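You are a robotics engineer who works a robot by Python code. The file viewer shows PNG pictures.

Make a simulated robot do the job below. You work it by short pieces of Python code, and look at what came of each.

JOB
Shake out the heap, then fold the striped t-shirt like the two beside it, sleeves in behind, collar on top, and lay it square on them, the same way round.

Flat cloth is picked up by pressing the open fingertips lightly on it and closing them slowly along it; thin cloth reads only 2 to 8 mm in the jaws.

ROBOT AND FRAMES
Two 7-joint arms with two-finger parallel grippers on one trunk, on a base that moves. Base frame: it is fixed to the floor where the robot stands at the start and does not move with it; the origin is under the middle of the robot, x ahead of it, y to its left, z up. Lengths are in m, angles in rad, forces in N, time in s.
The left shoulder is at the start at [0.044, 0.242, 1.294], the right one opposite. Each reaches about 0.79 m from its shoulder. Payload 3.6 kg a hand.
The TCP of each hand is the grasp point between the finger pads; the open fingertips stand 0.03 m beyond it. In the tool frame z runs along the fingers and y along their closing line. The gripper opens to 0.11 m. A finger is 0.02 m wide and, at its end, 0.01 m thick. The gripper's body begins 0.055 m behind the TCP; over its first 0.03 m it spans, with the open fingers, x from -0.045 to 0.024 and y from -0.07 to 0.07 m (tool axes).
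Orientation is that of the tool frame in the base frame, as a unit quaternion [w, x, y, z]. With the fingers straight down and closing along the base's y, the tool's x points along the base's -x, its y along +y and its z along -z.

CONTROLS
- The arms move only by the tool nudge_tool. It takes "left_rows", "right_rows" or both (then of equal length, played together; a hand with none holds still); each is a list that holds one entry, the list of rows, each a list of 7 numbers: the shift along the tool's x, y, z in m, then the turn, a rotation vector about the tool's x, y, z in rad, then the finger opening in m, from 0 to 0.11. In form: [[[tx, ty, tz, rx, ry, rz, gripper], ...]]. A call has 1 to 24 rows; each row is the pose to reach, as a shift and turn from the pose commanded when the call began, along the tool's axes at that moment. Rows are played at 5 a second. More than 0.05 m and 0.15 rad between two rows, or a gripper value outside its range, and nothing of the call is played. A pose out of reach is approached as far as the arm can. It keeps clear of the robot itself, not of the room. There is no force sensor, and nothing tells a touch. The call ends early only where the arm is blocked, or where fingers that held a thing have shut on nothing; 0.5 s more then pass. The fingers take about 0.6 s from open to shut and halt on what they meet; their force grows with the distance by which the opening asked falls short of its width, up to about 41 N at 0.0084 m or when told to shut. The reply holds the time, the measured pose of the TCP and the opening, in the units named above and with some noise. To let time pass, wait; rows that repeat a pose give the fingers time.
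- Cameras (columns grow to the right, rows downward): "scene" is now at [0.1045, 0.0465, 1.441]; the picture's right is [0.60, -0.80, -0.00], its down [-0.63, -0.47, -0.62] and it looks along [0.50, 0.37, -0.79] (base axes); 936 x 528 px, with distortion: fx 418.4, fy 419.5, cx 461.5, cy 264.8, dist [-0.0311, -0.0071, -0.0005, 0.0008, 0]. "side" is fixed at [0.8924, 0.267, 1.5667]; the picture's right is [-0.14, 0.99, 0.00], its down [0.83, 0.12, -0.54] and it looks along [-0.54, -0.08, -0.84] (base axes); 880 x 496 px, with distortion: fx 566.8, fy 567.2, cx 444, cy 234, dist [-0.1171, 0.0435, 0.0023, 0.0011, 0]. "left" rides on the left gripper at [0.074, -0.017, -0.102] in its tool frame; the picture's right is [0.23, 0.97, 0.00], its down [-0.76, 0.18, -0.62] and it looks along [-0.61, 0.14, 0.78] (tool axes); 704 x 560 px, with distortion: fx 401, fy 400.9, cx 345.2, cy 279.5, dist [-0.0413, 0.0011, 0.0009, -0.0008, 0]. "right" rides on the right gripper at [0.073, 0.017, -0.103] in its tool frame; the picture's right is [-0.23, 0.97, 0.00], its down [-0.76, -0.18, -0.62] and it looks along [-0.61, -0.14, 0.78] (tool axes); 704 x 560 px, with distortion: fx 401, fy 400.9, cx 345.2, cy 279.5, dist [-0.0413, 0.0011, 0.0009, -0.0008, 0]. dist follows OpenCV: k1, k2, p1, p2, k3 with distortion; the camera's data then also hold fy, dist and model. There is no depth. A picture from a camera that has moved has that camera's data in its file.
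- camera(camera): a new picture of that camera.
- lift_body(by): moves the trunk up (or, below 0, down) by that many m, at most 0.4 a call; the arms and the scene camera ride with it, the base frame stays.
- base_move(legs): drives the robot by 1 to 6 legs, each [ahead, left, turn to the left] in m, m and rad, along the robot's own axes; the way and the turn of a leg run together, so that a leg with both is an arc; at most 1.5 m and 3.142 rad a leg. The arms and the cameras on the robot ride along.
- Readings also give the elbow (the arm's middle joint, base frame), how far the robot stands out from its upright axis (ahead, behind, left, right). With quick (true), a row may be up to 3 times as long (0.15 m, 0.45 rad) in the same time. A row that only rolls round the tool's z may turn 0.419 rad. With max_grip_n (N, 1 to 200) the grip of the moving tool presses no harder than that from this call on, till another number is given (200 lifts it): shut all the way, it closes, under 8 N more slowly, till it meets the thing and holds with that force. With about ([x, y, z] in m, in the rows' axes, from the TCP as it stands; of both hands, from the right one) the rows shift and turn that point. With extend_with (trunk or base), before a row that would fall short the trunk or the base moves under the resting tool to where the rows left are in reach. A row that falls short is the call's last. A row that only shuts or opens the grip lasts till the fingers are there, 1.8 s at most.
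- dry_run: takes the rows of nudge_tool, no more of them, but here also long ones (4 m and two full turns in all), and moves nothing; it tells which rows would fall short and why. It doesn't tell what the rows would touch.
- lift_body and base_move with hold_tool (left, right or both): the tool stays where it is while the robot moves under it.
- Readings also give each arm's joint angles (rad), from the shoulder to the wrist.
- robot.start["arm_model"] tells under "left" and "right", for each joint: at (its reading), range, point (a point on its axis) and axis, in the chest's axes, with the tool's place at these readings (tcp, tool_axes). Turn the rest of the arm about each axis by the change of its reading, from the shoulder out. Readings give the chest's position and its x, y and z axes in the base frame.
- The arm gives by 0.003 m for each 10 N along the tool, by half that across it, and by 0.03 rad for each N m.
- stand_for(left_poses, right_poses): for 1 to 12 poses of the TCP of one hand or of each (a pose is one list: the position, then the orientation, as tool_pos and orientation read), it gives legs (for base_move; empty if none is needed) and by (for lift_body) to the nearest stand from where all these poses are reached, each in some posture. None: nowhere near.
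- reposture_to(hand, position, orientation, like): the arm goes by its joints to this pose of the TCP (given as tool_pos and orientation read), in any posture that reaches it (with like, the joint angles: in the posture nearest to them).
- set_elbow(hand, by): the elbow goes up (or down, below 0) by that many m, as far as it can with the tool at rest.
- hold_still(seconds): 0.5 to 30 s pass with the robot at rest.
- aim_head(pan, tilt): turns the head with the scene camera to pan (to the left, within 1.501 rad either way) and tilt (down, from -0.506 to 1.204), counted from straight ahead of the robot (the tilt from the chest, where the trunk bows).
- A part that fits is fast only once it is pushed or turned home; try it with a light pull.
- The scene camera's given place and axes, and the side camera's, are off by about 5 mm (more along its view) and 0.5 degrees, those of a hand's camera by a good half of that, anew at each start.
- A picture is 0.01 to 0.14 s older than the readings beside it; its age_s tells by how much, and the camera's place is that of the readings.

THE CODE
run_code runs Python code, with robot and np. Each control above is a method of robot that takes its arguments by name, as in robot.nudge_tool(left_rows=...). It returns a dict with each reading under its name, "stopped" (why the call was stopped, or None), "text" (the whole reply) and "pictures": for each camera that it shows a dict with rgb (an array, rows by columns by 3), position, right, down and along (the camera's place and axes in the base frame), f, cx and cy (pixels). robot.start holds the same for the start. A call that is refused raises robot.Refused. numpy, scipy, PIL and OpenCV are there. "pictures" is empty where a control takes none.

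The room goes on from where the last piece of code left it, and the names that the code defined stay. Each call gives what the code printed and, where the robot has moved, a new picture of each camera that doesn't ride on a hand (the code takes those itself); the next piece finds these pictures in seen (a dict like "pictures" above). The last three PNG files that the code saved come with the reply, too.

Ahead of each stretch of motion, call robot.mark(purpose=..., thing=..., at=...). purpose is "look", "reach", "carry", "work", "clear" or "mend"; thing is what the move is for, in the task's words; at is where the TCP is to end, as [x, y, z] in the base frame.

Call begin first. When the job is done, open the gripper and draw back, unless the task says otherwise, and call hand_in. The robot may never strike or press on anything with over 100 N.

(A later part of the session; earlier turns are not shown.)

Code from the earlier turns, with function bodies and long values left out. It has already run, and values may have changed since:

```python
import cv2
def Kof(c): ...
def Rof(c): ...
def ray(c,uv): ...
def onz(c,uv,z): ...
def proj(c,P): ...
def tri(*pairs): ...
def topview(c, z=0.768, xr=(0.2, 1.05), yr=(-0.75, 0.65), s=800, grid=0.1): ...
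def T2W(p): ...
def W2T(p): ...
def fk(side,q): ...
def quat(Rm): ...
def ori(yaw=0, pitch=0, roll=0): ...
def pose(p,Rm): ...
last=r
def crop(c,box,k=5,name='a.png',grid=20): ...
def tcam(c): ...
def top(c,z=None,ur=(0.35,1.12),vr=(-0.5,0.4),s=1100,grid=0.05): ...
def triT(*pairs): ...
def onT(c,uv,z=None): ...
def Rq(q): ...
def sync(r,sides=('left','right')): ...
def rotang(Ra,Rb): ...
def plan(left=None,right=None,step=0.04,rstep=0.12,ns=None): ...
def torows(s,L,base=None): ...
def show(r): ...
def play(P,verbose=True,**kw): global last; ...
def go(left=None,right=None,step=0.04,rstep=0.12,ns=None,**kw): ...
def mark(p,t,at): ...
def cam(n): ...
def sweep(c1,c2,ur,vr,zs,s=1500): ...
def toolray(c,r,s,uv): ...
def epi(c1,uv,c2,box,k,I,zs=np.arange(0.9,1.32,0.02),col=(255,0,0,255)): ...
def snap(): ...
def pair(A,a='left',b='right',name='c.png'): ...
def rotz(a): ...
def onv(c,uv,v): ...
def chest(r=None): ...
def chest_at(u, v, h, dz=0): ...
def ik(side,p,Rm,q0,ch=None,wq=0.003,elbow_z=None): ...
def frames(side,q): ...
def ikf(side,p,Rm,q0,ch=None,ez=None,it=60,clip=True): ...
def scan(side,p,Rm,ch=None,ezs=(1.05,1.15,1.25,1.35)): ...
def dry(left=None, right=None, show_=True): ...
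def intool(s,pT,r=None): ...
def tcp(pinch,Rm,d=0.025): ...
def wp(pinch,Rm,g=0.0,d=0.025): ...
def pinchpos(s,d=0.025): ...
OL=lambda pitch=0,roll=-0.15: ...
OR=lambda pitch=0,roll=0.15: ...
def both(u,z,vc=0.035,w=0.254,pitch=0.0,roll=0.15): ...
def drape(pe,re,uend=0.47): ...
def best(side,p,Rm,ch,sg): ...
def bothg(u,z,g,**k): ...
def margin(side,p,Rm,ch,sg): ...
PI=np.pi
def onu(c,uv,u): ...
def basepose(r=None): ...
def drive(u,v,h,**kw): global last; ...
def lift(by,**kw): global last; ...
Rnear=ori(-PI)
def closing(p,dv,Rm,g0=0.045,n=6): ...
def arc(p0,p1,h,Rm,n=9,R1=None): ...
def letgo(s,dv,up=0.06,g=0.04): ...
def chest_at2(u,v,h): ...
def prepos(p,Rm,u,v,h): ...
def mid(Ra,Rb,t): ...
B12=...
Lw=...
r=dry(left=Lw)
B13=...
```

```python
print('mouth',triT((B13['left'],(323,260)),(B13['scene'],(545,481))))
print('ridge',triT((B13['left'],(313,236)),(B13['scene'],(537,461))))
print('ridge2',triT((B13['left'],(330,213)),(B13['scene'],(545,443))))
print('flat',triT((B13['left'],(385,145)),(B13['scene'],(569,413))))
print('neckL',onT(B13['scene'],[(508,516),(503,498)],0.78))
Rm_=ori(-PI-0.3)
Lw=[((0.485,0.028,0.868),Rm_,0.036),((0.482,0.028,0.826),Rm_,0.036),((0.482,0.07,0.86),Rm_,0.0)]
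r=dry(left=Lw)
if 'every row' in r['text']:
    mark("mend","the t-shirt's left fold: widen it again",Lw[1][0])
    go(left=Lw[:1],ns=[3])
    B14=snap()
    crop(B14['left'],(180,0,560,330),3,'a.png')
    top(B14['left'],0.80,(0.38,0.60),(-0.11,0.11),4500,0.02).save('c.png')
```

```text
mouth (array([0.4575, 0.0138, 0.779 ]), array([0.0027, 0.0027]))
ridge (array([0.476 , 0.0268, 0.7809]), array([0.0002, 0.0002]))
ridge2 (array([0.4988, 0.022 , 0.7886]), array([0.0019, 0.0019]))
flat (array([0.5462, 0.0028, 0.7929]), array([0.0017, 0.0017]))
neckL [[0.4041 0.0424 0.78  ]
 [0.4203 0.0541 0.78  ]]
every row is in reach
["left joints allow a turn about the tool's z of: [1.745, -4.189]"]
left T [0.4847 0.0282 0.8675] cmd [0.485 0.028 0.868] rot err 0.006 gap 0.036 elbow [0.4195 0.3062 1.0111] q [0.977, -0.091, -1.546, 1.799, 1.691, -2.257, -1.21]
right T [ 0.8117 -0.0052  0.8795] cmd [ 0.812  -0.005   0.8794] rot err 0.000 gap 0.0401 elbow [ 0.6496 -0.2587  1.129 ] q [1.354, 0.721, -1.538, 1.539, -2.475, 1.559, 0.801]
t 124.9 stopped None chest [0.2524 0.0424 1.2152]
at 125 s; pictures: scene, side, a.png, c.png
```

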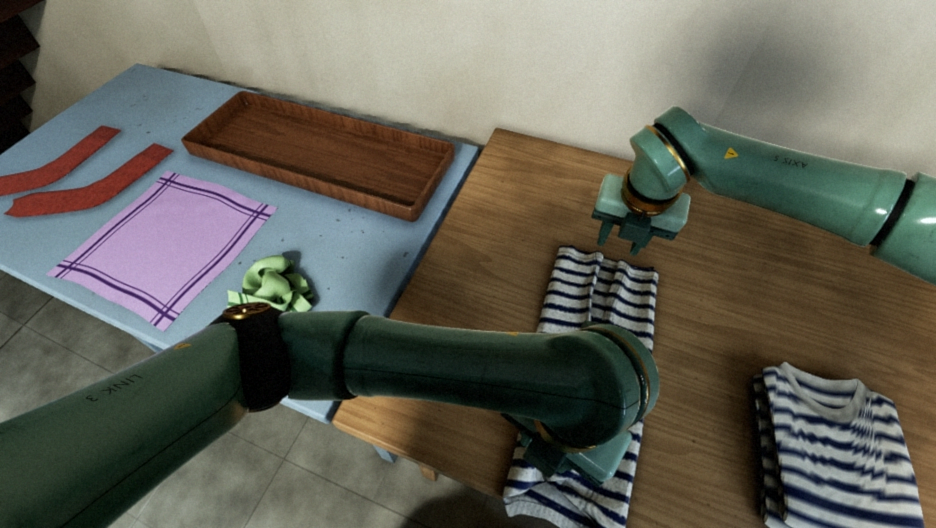

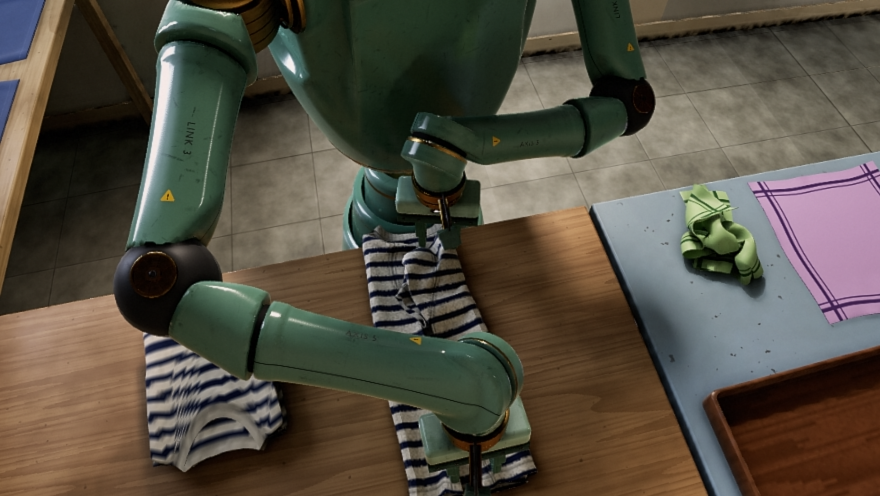

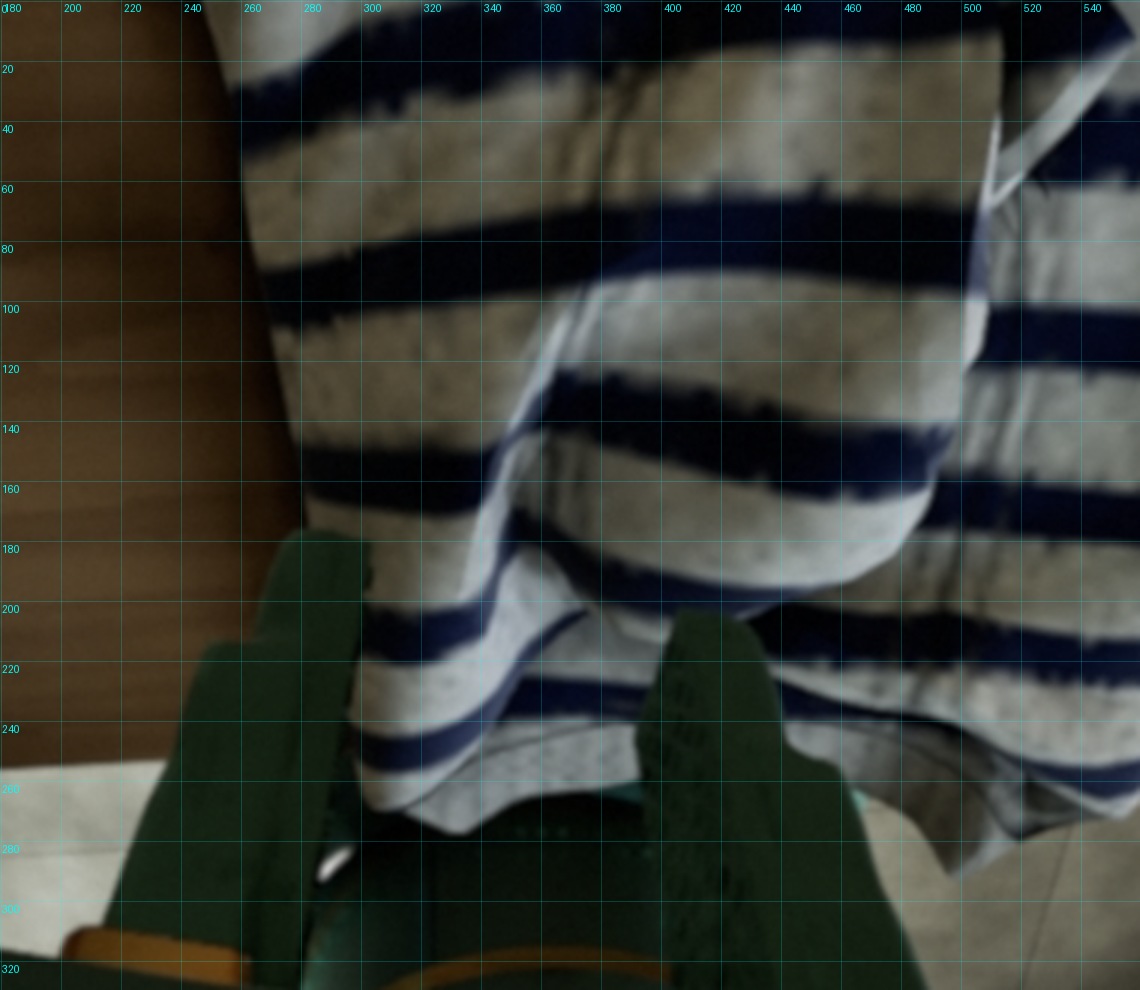

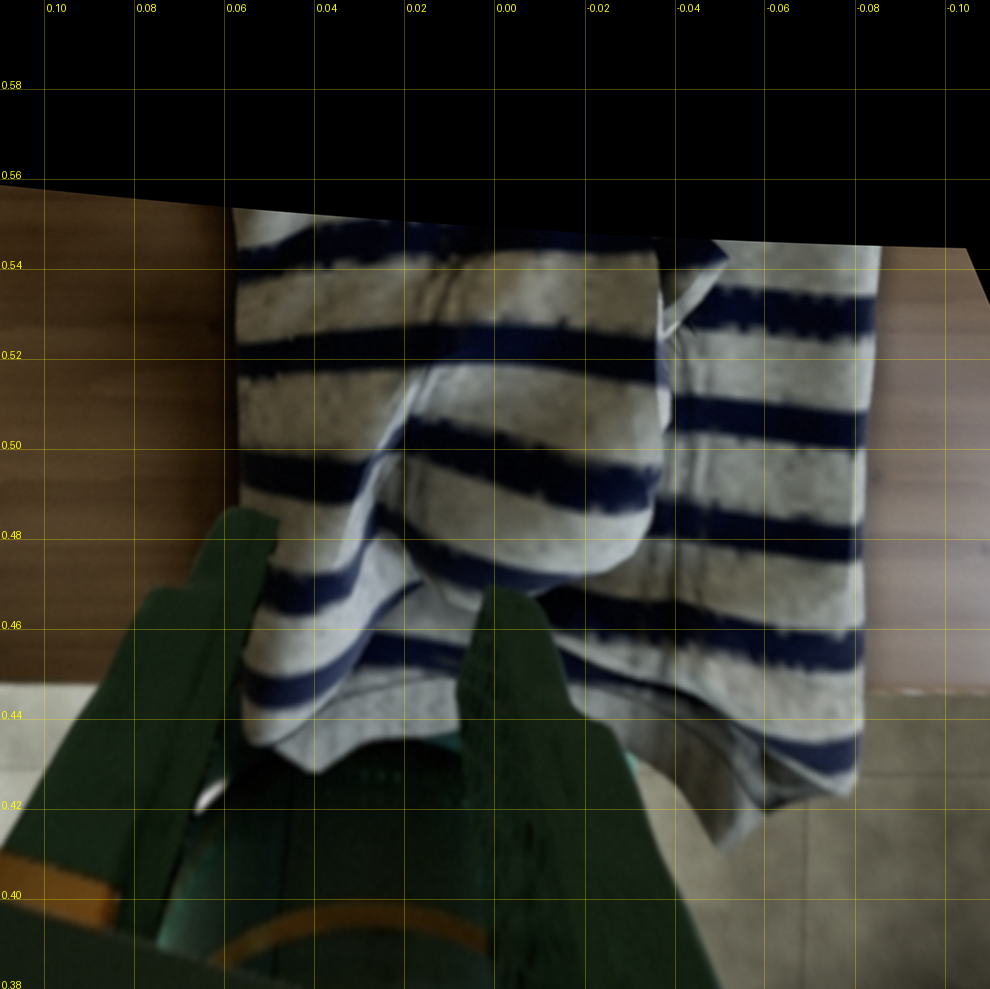

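```python
def depthmap(c1,c2,ur,vr,zs,s=2500,win=9):
    cost=[]
    def g(c,z):
        a=np.array(top(c,z,ur,vr,s,0).convert('L'),np.float32);return a
    for z in zs:
        a=g(c1,z);b=g(c2,z)
        bl=lambda x:cv2.GaussianBlur(x,(0,0),win)
        ma,mb=bl(a),bl(b);n=(bl(a*b)-ma*mb)/np.sqrt((bl(a*a)-ma*ma+4)*(bl(b*b)-mb*mb+4));cost.append(n)
    cost=np.array(cost);return zs[cost.argmax(0)],cost.max(0)
zs=np.arange(0.768,0.825,0.001);ur=(0.40,0.56);vr=(-0.10,0.08)
Z,Q=depthmap(B13['left'],B14['left'],ur,vr,zs,win=11)
print('      '+' '.join('%6.3f'%v for v in np.arange(0.06,-0.09,-0.01)))
for u in np.arange(0.55,0.41,-0.01):
    i=int((ur[1]-u)*2500)
    print('%.2f  '%u+' '.join(('%6.0f'%(1000*Z[i,int((vr[1]-v)*2500)]) if Q[i,int((vr[1]-v)*2500)]>0.9 else '     .') for v in np.arange(0.06,-0.09,-0.01)))
print(triT((B13['left'],(323,260)),(B14['left'],(375,203))),triT((B13['left'],(313,236)),(B14['left'],(350,170))),triT((B13['left'],(330,213)),(B14['left'],(363,125))))
print('tip',triT((B13['left'],(478,180)),(B14['left'],(557,14))),'neckR',triT((B13['left'],(403,343)),(B14['left'],(496,292))))
```

```text
0.060  0.050  0.040  0.030  0.020  0.010 -0.000 -0.010 -0.020 -0.030 -0.040 -0.050 -0.060 -0.070 -0.080
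0.55       .      .      .      .      .      .      .      .      .      .      .      .      .      .      .
0.54       .    794    797    802    802    802    807    808    809      .      .      .      .      .      .
0.53       .    795    801    807    809    812    812    812    811      .      .      .      .    786    790
0.52       .      .      .    809    809    811    812    813      .      .      .      .    785    786    788
0.51       .      .      .      .    806    808    811      .      .      .      .      .    786    787    789
0.50       .      .      .      .      .    809    813    818      .      .      .      .    785    787    789
0.49       .      .      .      .      .    811    813    815      .      .      .      .      .      .    787
0.48       .      .      .      .      .    808    810    812      .      .      .      .      .      .    791
0.47       .      .      .      .    788      .      .      .      .      .      .      .      .      .      .
0.46       .      .      .      .    784      .      .      .      .    799      .      .      .      .      .
0.45       .      .      .    790    785      .      .      .      .      .      .      .      .      .      .
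0.44       .      .      .      .    784      .      .      .      .      .      .      .      .      .      .
0.43       .      .      .    784    782      .      .      .      .      .      .      .      .      .      .
0.42       .      .      .    781    781    781      .      .      .      .      .      .      .      .      .
0.41       .      .      .    779      .      .      .      .      .      .      .    784      .      .      .
(array([0.463 , 0.0164, 0.7859]), array([0.0009, 0.0009])) (array([0.4863, 0.027 , 0.7969]), array([0.0004, 0.0004])) (array([0.5086, 0.0208, 0.8062]), array([0.0008, 0.0008]))
tip (array([ 0.5422, -0.0508,  0.8006]), array([0.0006, 0.0006])) neckR (array([ 0.3933, -0.0593,  0.7793]), array([0.0012, 0.0012]))
at 125 s; pictures: none, as the robot has not moved
```

```python
Rs=ori(-PI/2-0.15)
Lw=[((0.483,-0.004,0.862),Rs,0.042),((0.483,-0.006,0.833),Rs,0.042)]
r=dry(left=Lw+[((0.483,0.095,0.88),Rs,0)])
if 'every row' in r['text']:
    mark("mend","the t-shirt's left sleeve",Lw[1][0])
    go(left=Lw,ns=[0,2],rstep=0.148)
    B15=snap()
    crop(B15['left'],(150,0,560,330),3,'a.png');crop(B15['side'],(350,200,500,330),6,'b.png')
```

```text
every row is in reach
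["left joints allow a turn about the tool's z of: [3.316, -2.618]"]
left T [ 0.4828 -0.0064  0.8331] cmd [ 0.483 -0.006  0.833] rot err 0.004 gap 0.0422 elbow [0.422  0.2766 1.0129] q [0.972, -0.187, -1.655, 1.635, 1.559, -2.059, 0.414]
right T [ 0.8119 -0.0052  0.8794] cmd [ 0.812  -0.005   0.8794] rot err 0.000 gap 0.0401 elbow [ 0.6494 -0.2586  1.1299] q [1.353, 0.719, -1.538, 1.538, -2.475, 1.557, 0.801]
t 128.2 stopped None chest [0.2525 0.0425 1.2161]
at 128 s; pictures: scene, side, a.png, b.png
```

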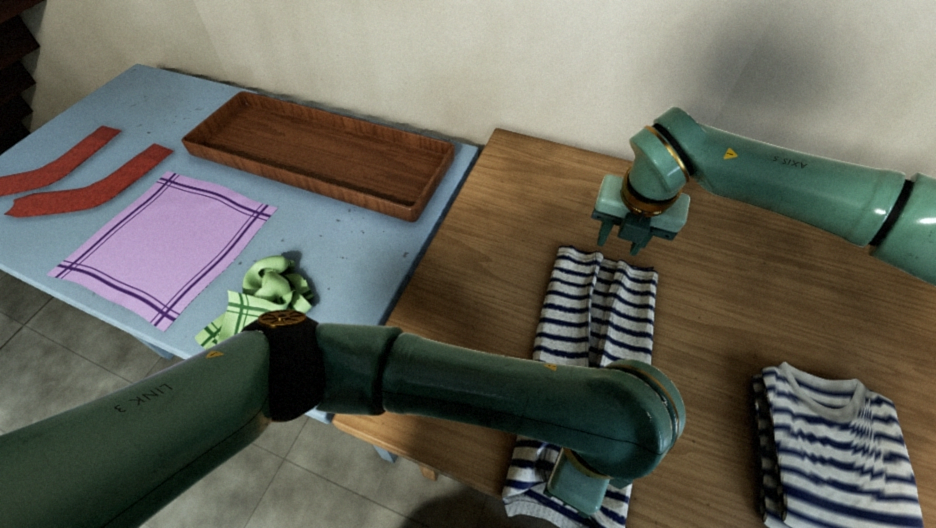

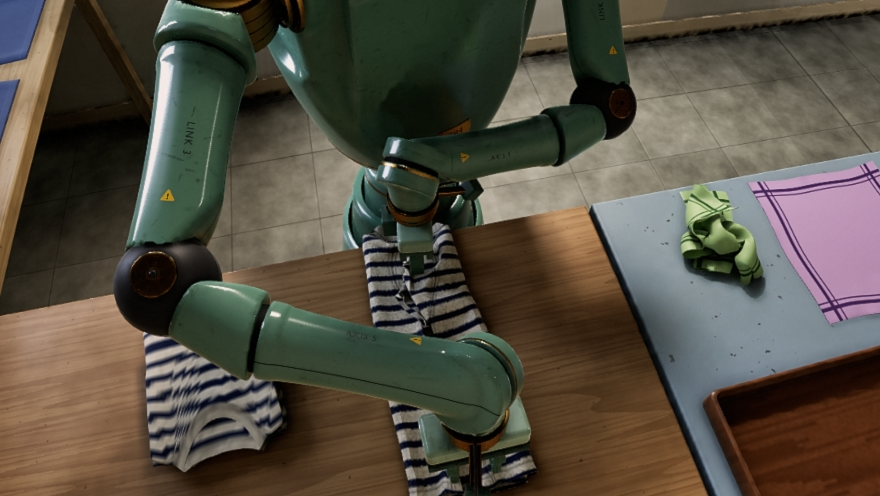

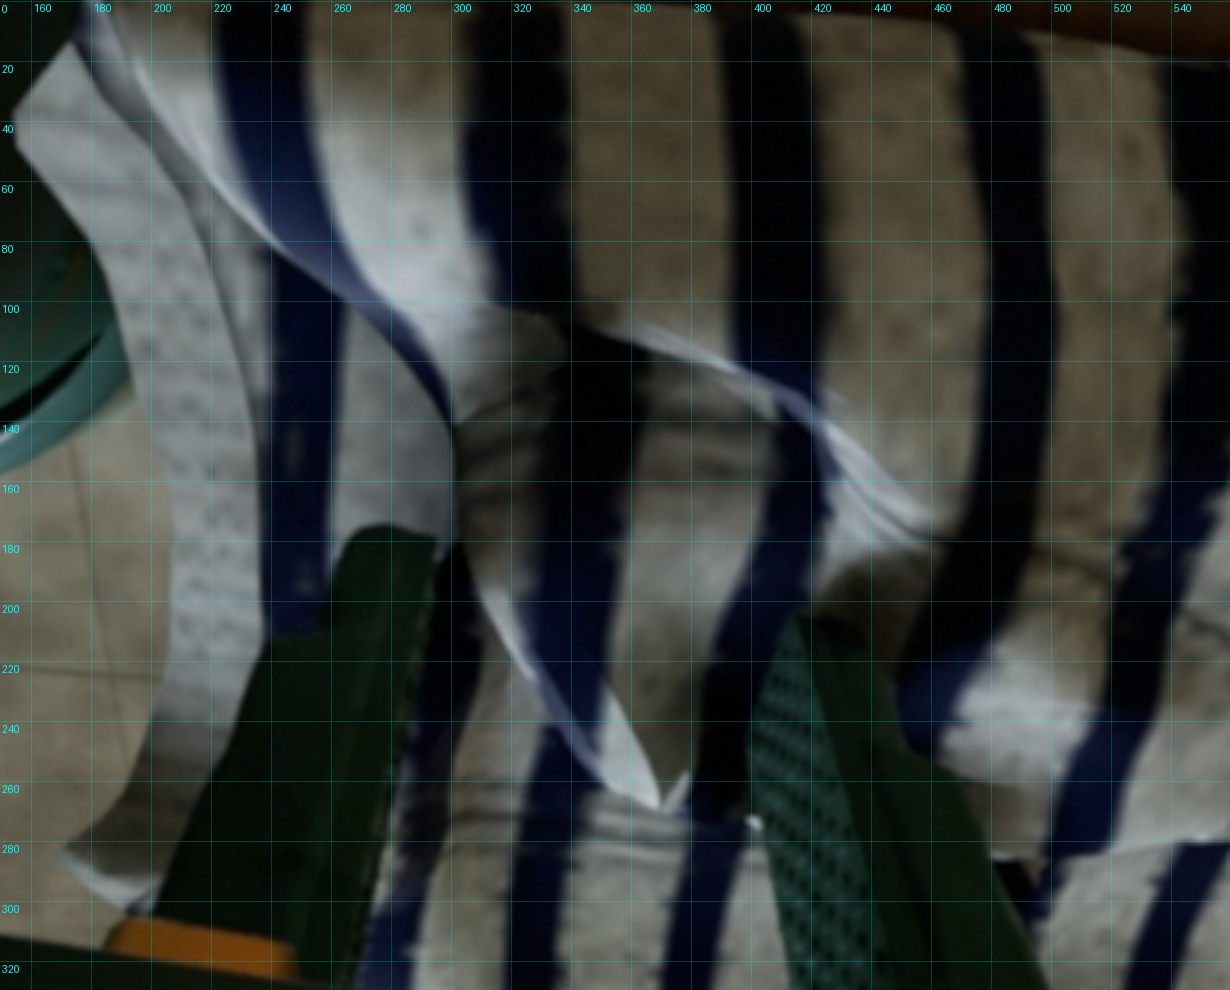

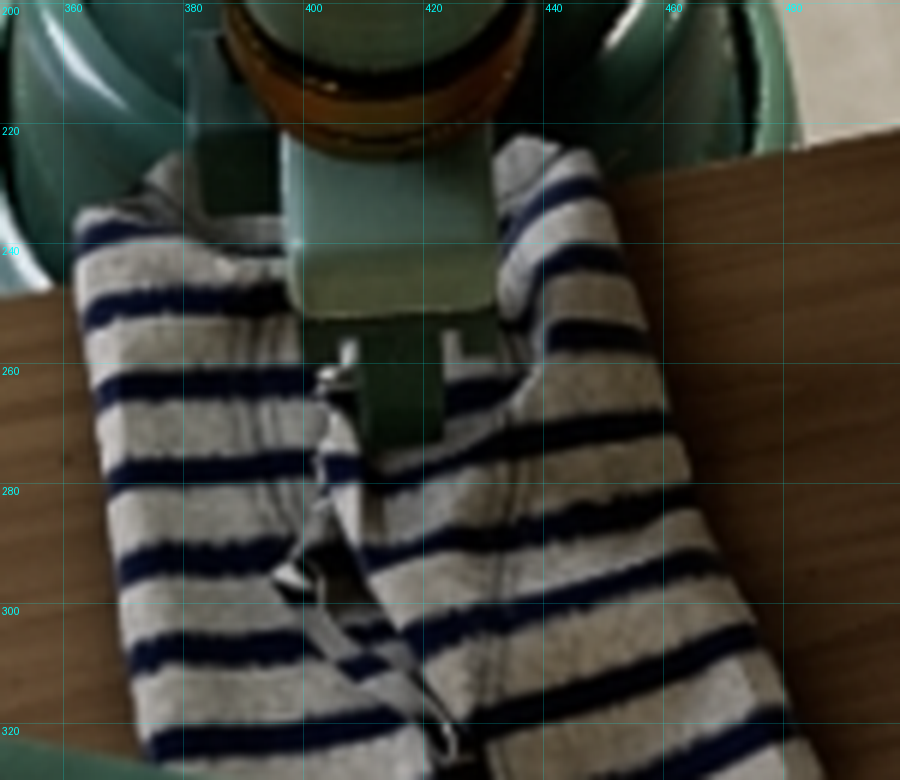

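```python
go(left=closing((0.483,-0.006,0.829),(0.013,0.002,0),Rs,0.042))
if last['left_finger_gap']>0.0015:
    go(left=[((0.494,0.012,0.855),Rs,0)],ns=[3])
B16=snap()
crop(B16['left'],(100,0,600,330),2,'a.png');crop(B16['side'],(350,200,500,330),6,'b.png')
```

```text
["left joints allow a turn about the tool's z of: [3.316, -2.618]"]
left T [ 0.4956 -0.0046  0.8287] cmd [ 0.496 -0.004  0.829] rot err 0.003 gap 0.0027 elbow [0.4226 0.2751 1.0141] q [0.972, -0.19, -1.637, 1.587, 1.545, -2.035, 0.354]
right T [ 0.8119 -0.0053  0.8793] cmd [ 0.812  -0.005   0.8794] rot err 0.000 gap 0.0401 elbow [ 0.6494 -0.2586  1.1299] q [1.353, 0.719, -1.538, 1.538, -2.475, 1.557, 0.801]
t 130.1 stopped None chest [0.2525 0.0425 1.2161]
["left joints allow a turn about the tool's z of: [3.316, -2.618]"]
left T [0.4943 0.0115 0.8549] cmd [0.494 0.012 0.855] rot err 0.003 gap 0.0027 elbow [0.4305 0.2927 1.0237] q [1.025, -0.147, -1.609, 1.693, 1.641, -2.112, 0.431]
right T [ 0.8119 -0.0053  0.8792] cmd [ 0.812  -0.005   0.8794] rot err 0.000 gap 0.0401 elbow [ 0.6485 -0.2584  1.13  ] q [1.353, 0.719, -1.538, 1.536, -2.475, 1.557, 0.801]
t 131.2 stopped None chest [0.2525 0.0423 1.2163]
at 131 s; pictures: scene, side, a.png, b.png
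```

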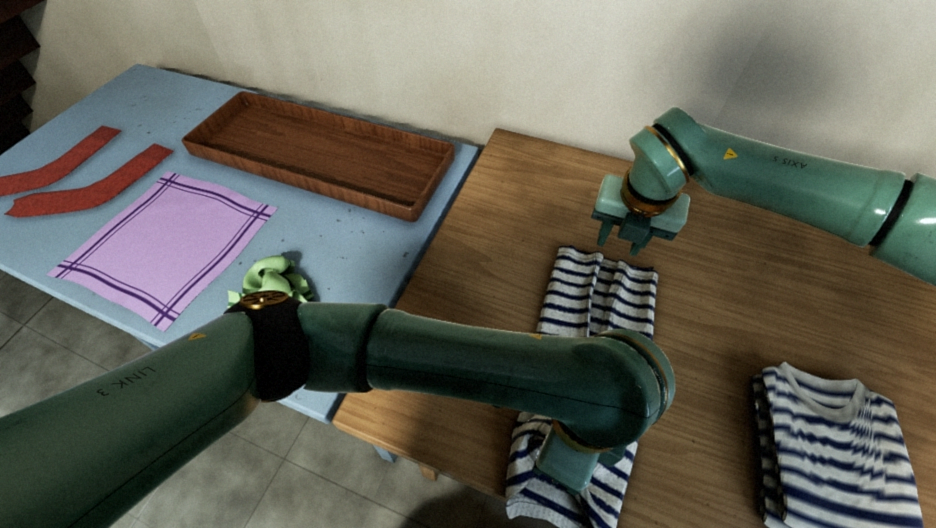

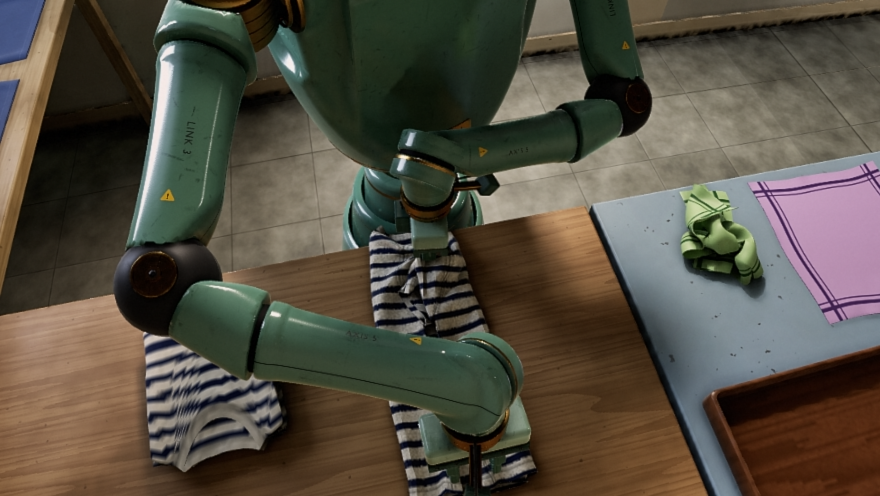

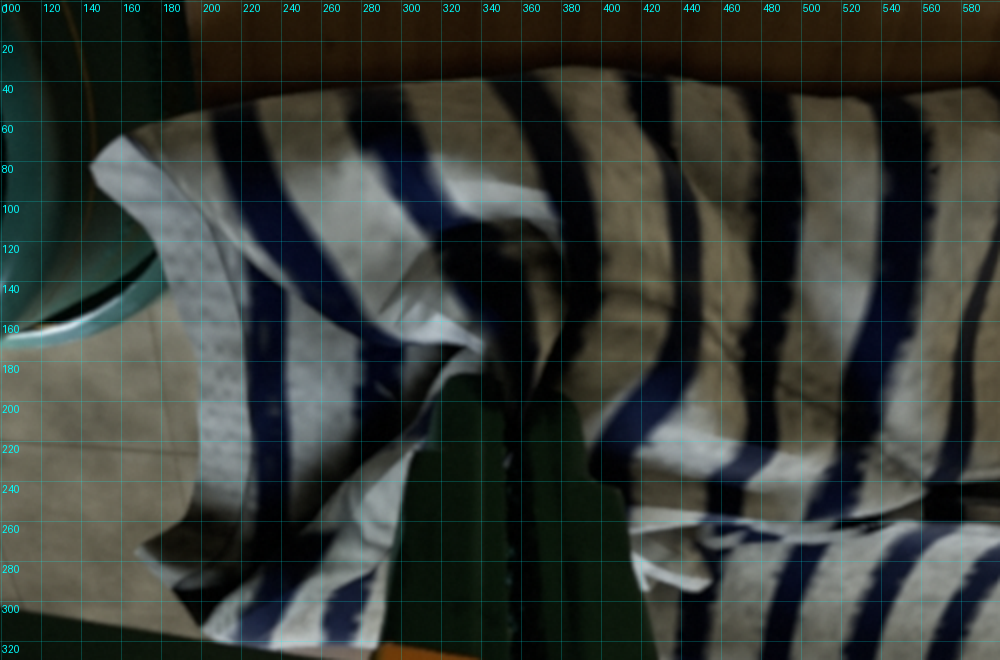

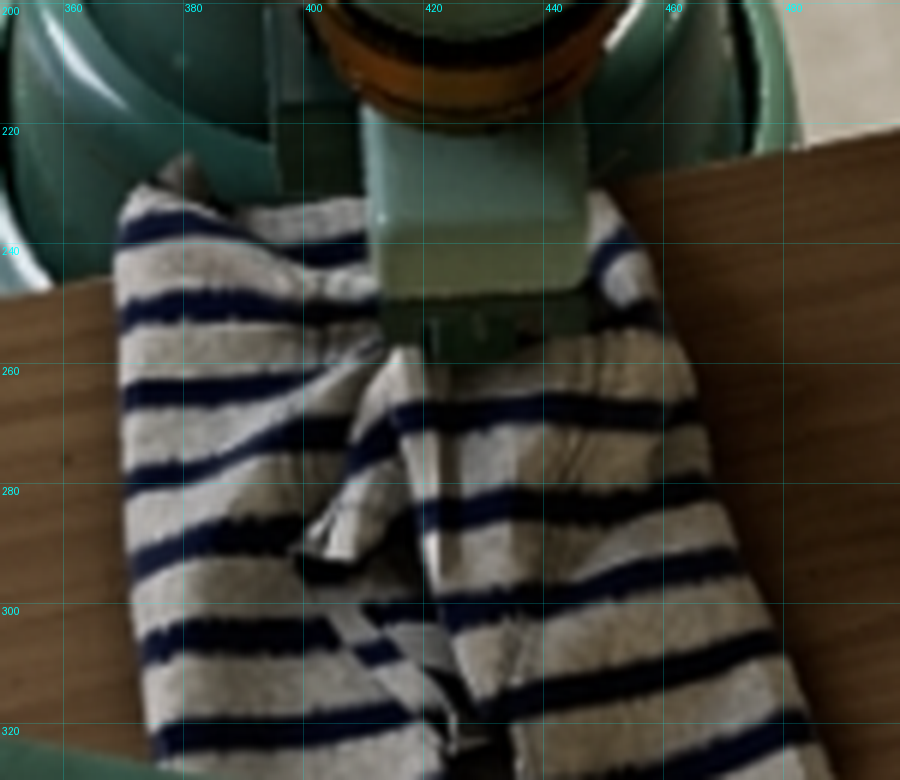

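```python
mark("mend","the t-shirt's left sleeve",(0.54,-0.03,0.875))
go(left=[((0.493,-0.008,0.834),Rs,0),((0.486,-0.009,0.833),Rs,0.02),((0.480,-0.009,0.833),Rs,0.035),((0.478,-0.009,0.845),Rs,0.04),((0.485,-0.012,0.875),Rs,0.04),((0.535,-0.025,0.878),Rnear,0.04)],ns=[2,1,1,1,2,0],rstep=0.148)
B17=snap()
crop(B17['left'],(130,0,600,350),2,'a.png');crop(B17['scene'],(480,370,680,528),5,'b.png')
top(B17['left'],0.80,(0.40,0.62),(-0.11,0.11),4500,0.02).save('c.png')
```

```text
["left joints allow a turn about the tool's z of: [1.92, -4.014]"]
left T [ 0.5351 -0.0252  0.8777] cmd [ 0.535 -0.025  0.878] rot err 0.004 gap 0.0405 elbow [0.4342 0.243  1.0301] q [0.995, -0.304, -1.477, 1.468, 1.644, -2.21, -1.073]
right T [ 0.8119 -0.0053  0.8794] cmd [ 0.812  -0.005   0.8794] rot err 0.000 gap 0.0401 elbow [ 0.6495 -0.2586  1.1299] q [1.354, 0.721, -1.538, 1.538, -2.475, 1.559, 0.801]
t 135.2 stopped None chest [0.2526 0.0425 1.2157]
at 135 s; pictures: scene, side, a.png, b.png, c.png
```

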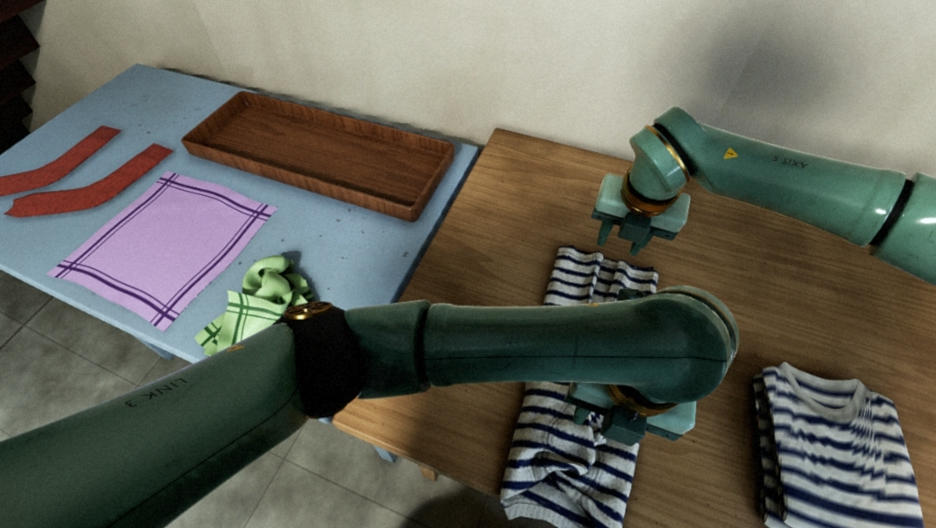

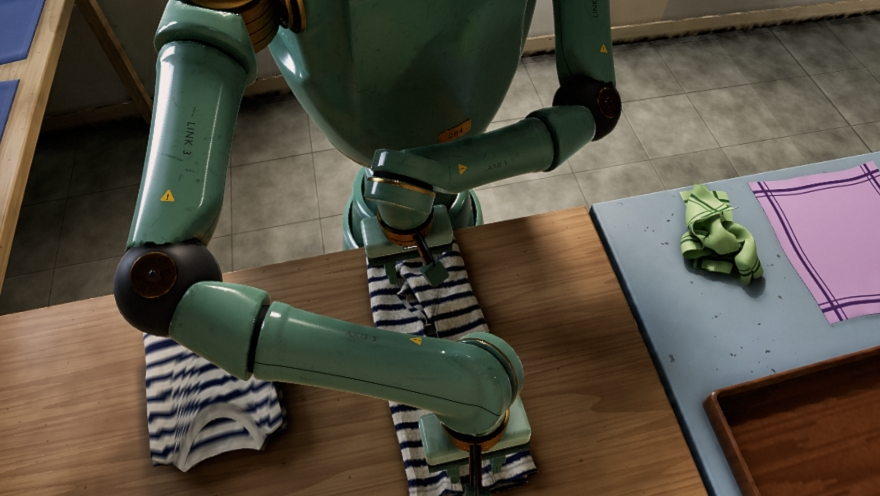

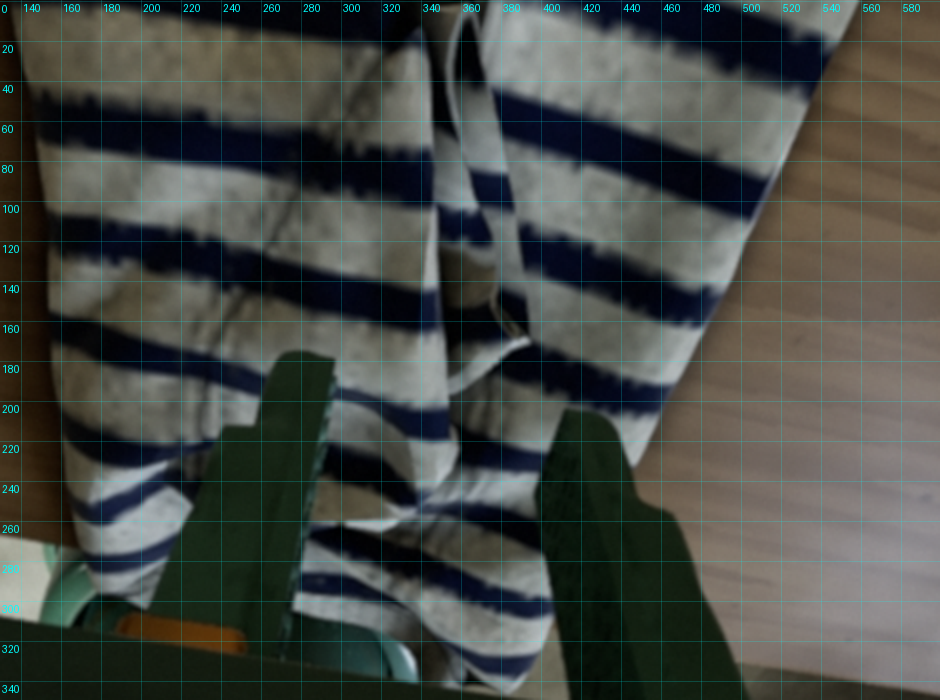

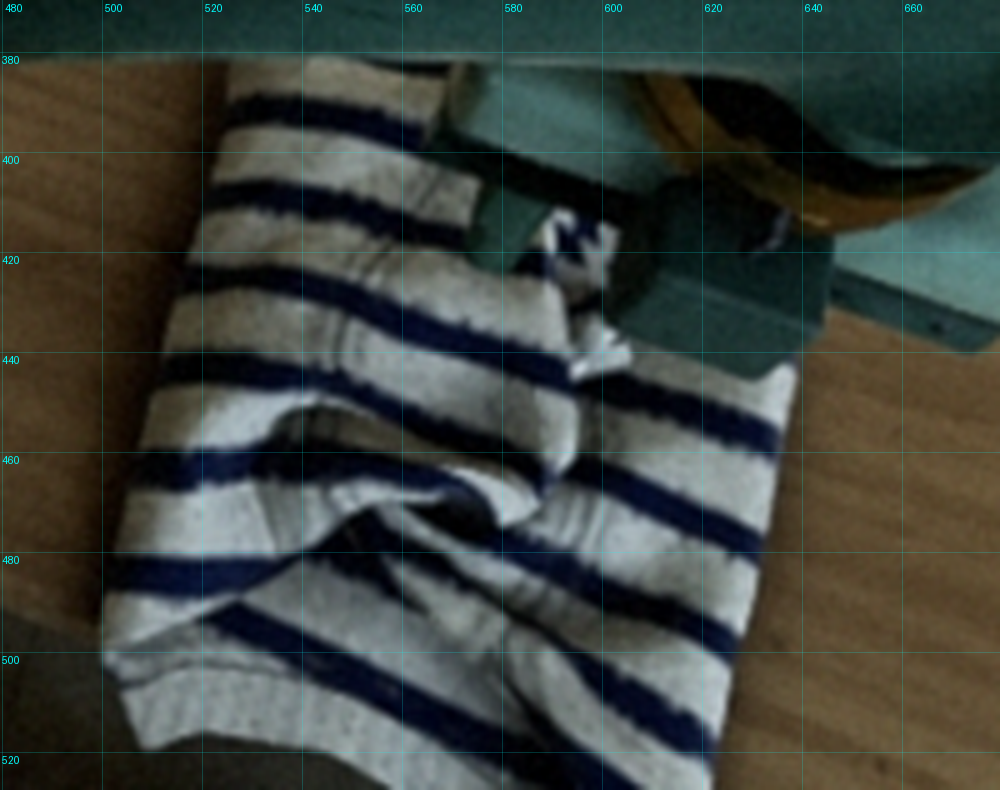

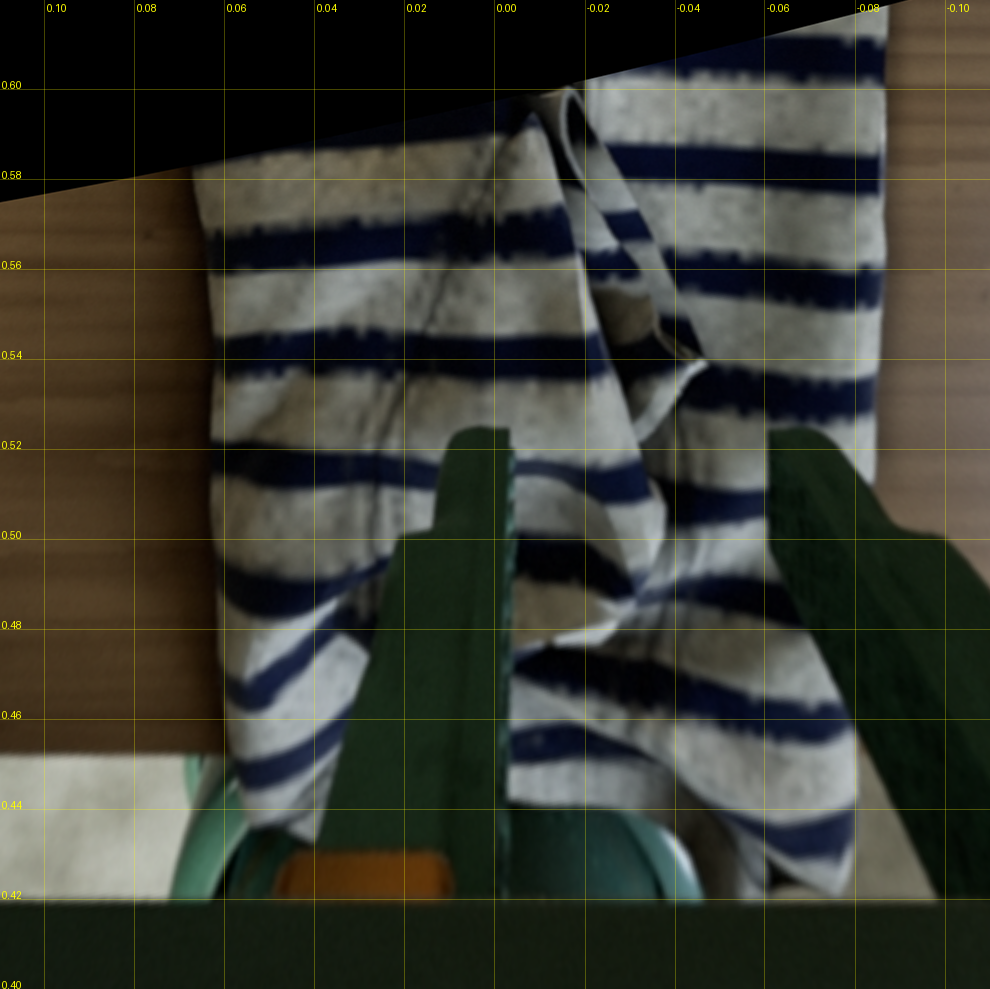

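```python
go(left=[((0.532,-0.027,0.836),Rnear,0.04)]+closing((0.532,-0.027,0.836),(0,0.004,0),Rnear,0.04,4)[1:],ns=[3,0,0,0,0,0])
if last['left_finger_gap']>0.0015:
    go(left=[((0.532,-0.005,0.858),Rnear,0)],ns=[3])
B18=snap()
crop(B18['left'],(100,0,600,330),2,'a.png');crop(B18['side'],(350,200,500,330),6,'b.png');crop(B18['scene'],(480,370,680,528),5,'c.png')
```

```text
["left joints allow a turn about the tool's z of: [1.745, -2.443]"]
left T [ 0.5321 -0.0237  0.8359] cmd [ 0.532 -0.023  0.836] rot err 0.002 gap 0.0037 elbow [0.4188 0.2423 1.011 ] q [0.918, -0.29, -1.513, 1.401, 1.499, -2.096, -1.185]
right T [ 0.8119 -0.0053  0.8793] cmd [ 0.812  -0.005   0.8794] rot err 0.000 gap 0.0401 elbow [ 0.6495 -0.2586  1.1299] q [1.354, 0.721, -1.538, 1.538, -2.475, 1.559, 0.801]
t 136.9 stopped None chest [0.2527 0.0425 1.2157]
["left joints allow a turn about the tool's z of: [1.745, -4.014]"]
left T [ 0.5325 -0.0053  0.8577] cmd [ 0.532 -0.005  0.858] rot err 0.003 gap 0.0037 elbow [0.4266 0.2629 1.0179] q [0.969, -0.236, -1.494, 1.506, 1.597, -2.168, -1.114]
right T [ 0.8119 -0.0052  0.8793] cmd [ 0.812  -0.005   0.8794] rot err 0.000 gap 0.0401 elbow [ 0.6495 -0.2586  1.1299] q [1.354, 0.721, -1.538, 1.538, -2.475, 1.559, 0.801]
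t 137.9 stopped None chest [0.2526 0.0426 1.2157]
at 138 s; pictures: scene, side, a.png, b.png, c.png
```

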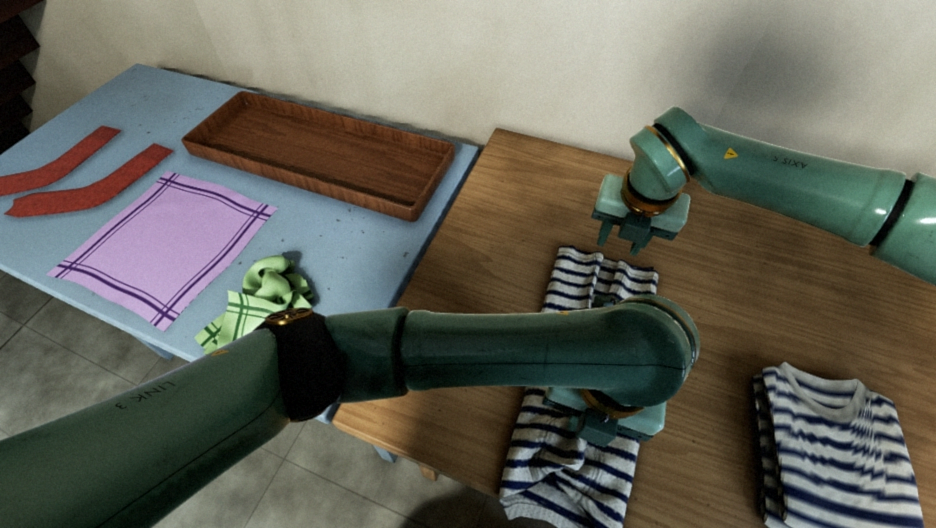

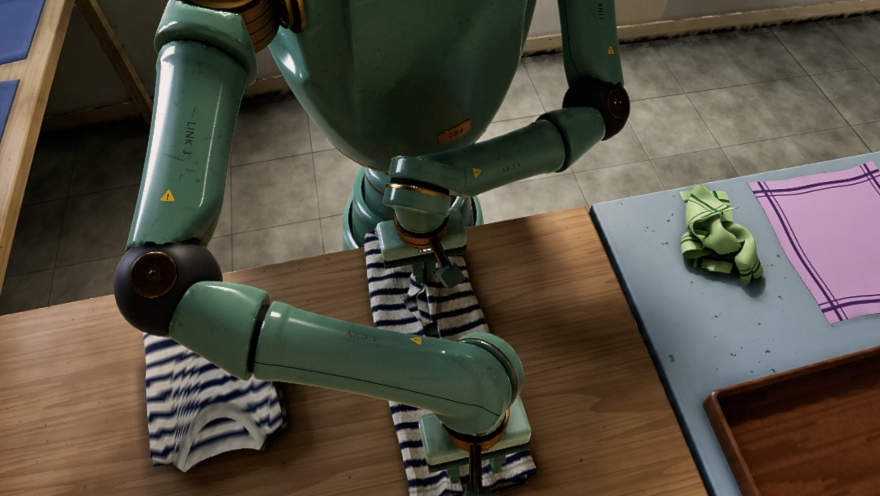

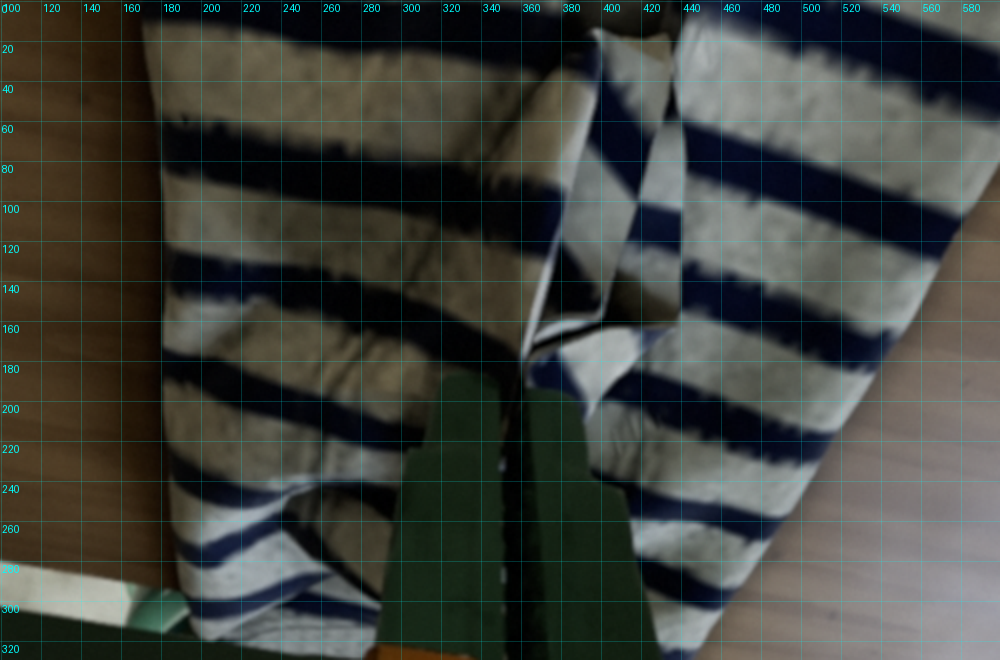

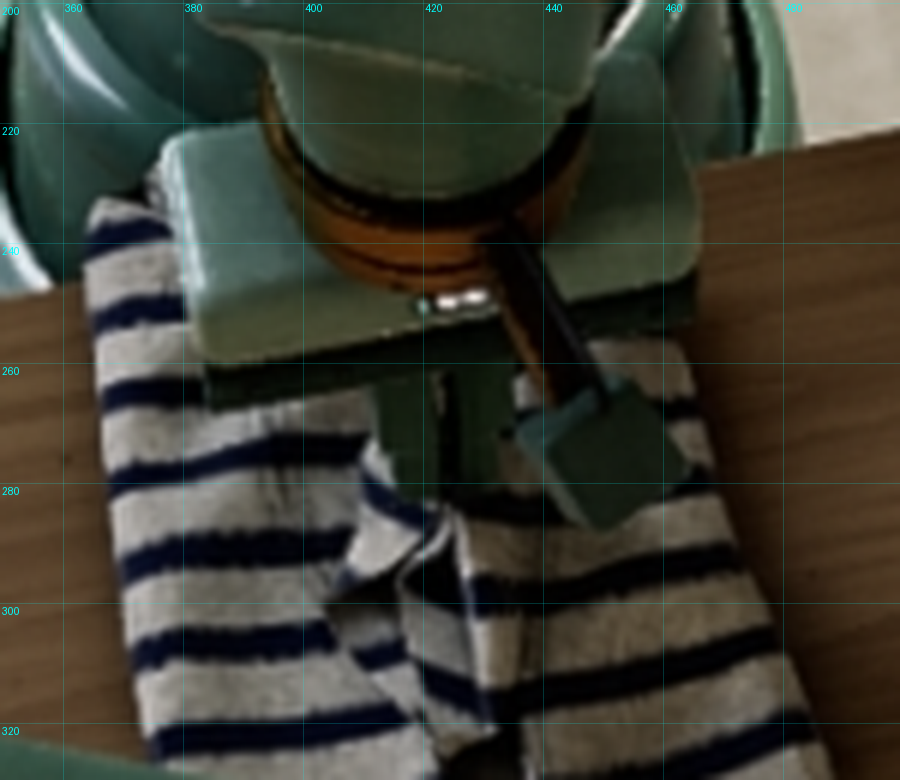

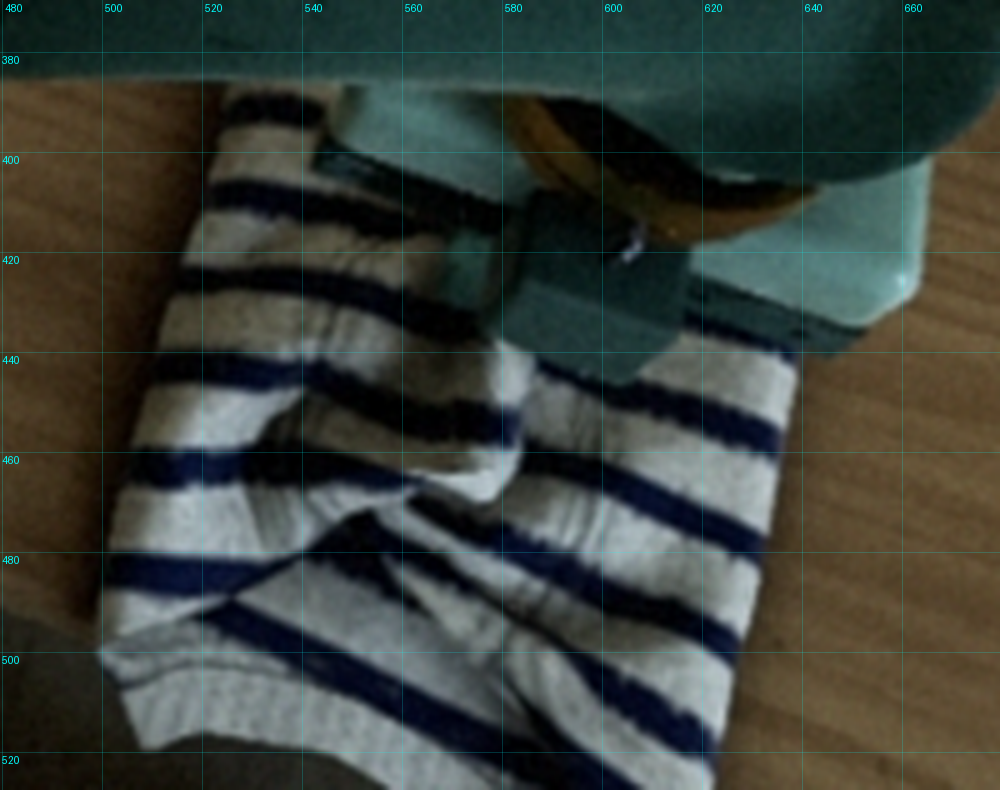

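```python
Lw=[((0.533,v,0.815+h),Rnear,0) for v,h in((0.03,0.066),(0.07,0.08),(0.11,0.072),(0.148,0.045))]
r=dry(left=Lw)
if 'every row' in r['text']:
    mark("mend","the t-shirt's left fold: widen it again",Lw[-1][0])
    go(left=Lw,ns=[2,2,2,2])
    B19=snap()
    crop(B19['left'],(200,0,704,360),2,'a.png');crop(B19['scene'],(430,330,680,528),4,'c.png')
    top(B19['side'],0.785,(0.35,0.95),(-0.3,0.35),1600).save('b.png')
```

```text
every row is in reach
["left joints allow a turn about the tool's z of: [1.745, -4.189]"]
left T [0.5333 0.1477 0.8595] cmd [0.533 0.148 0.86 ] rot err 0.003 gap 0.0037 elbow [0.3882 0.3953 1.011 ] q [0.967, 0.209, -1.363, 1.852, 1.672, -2.211, -1.239]
right T [ 0.8118 -0.0052  0.8793] cmd [ 0.812  -0.005   0.8794] rot err 0.000 gap 0.0401 elbow [ 0.6495 -0.2586  1.1299] q [1.353, 0.721, -1.538, 1.538, -2.475, 1.559, 0.801]
t 140.0 stopped None chest [0.2526 0.0428 1.2157]
at 140 s; pictures: scene, side, a.png, c.png, b.png
```

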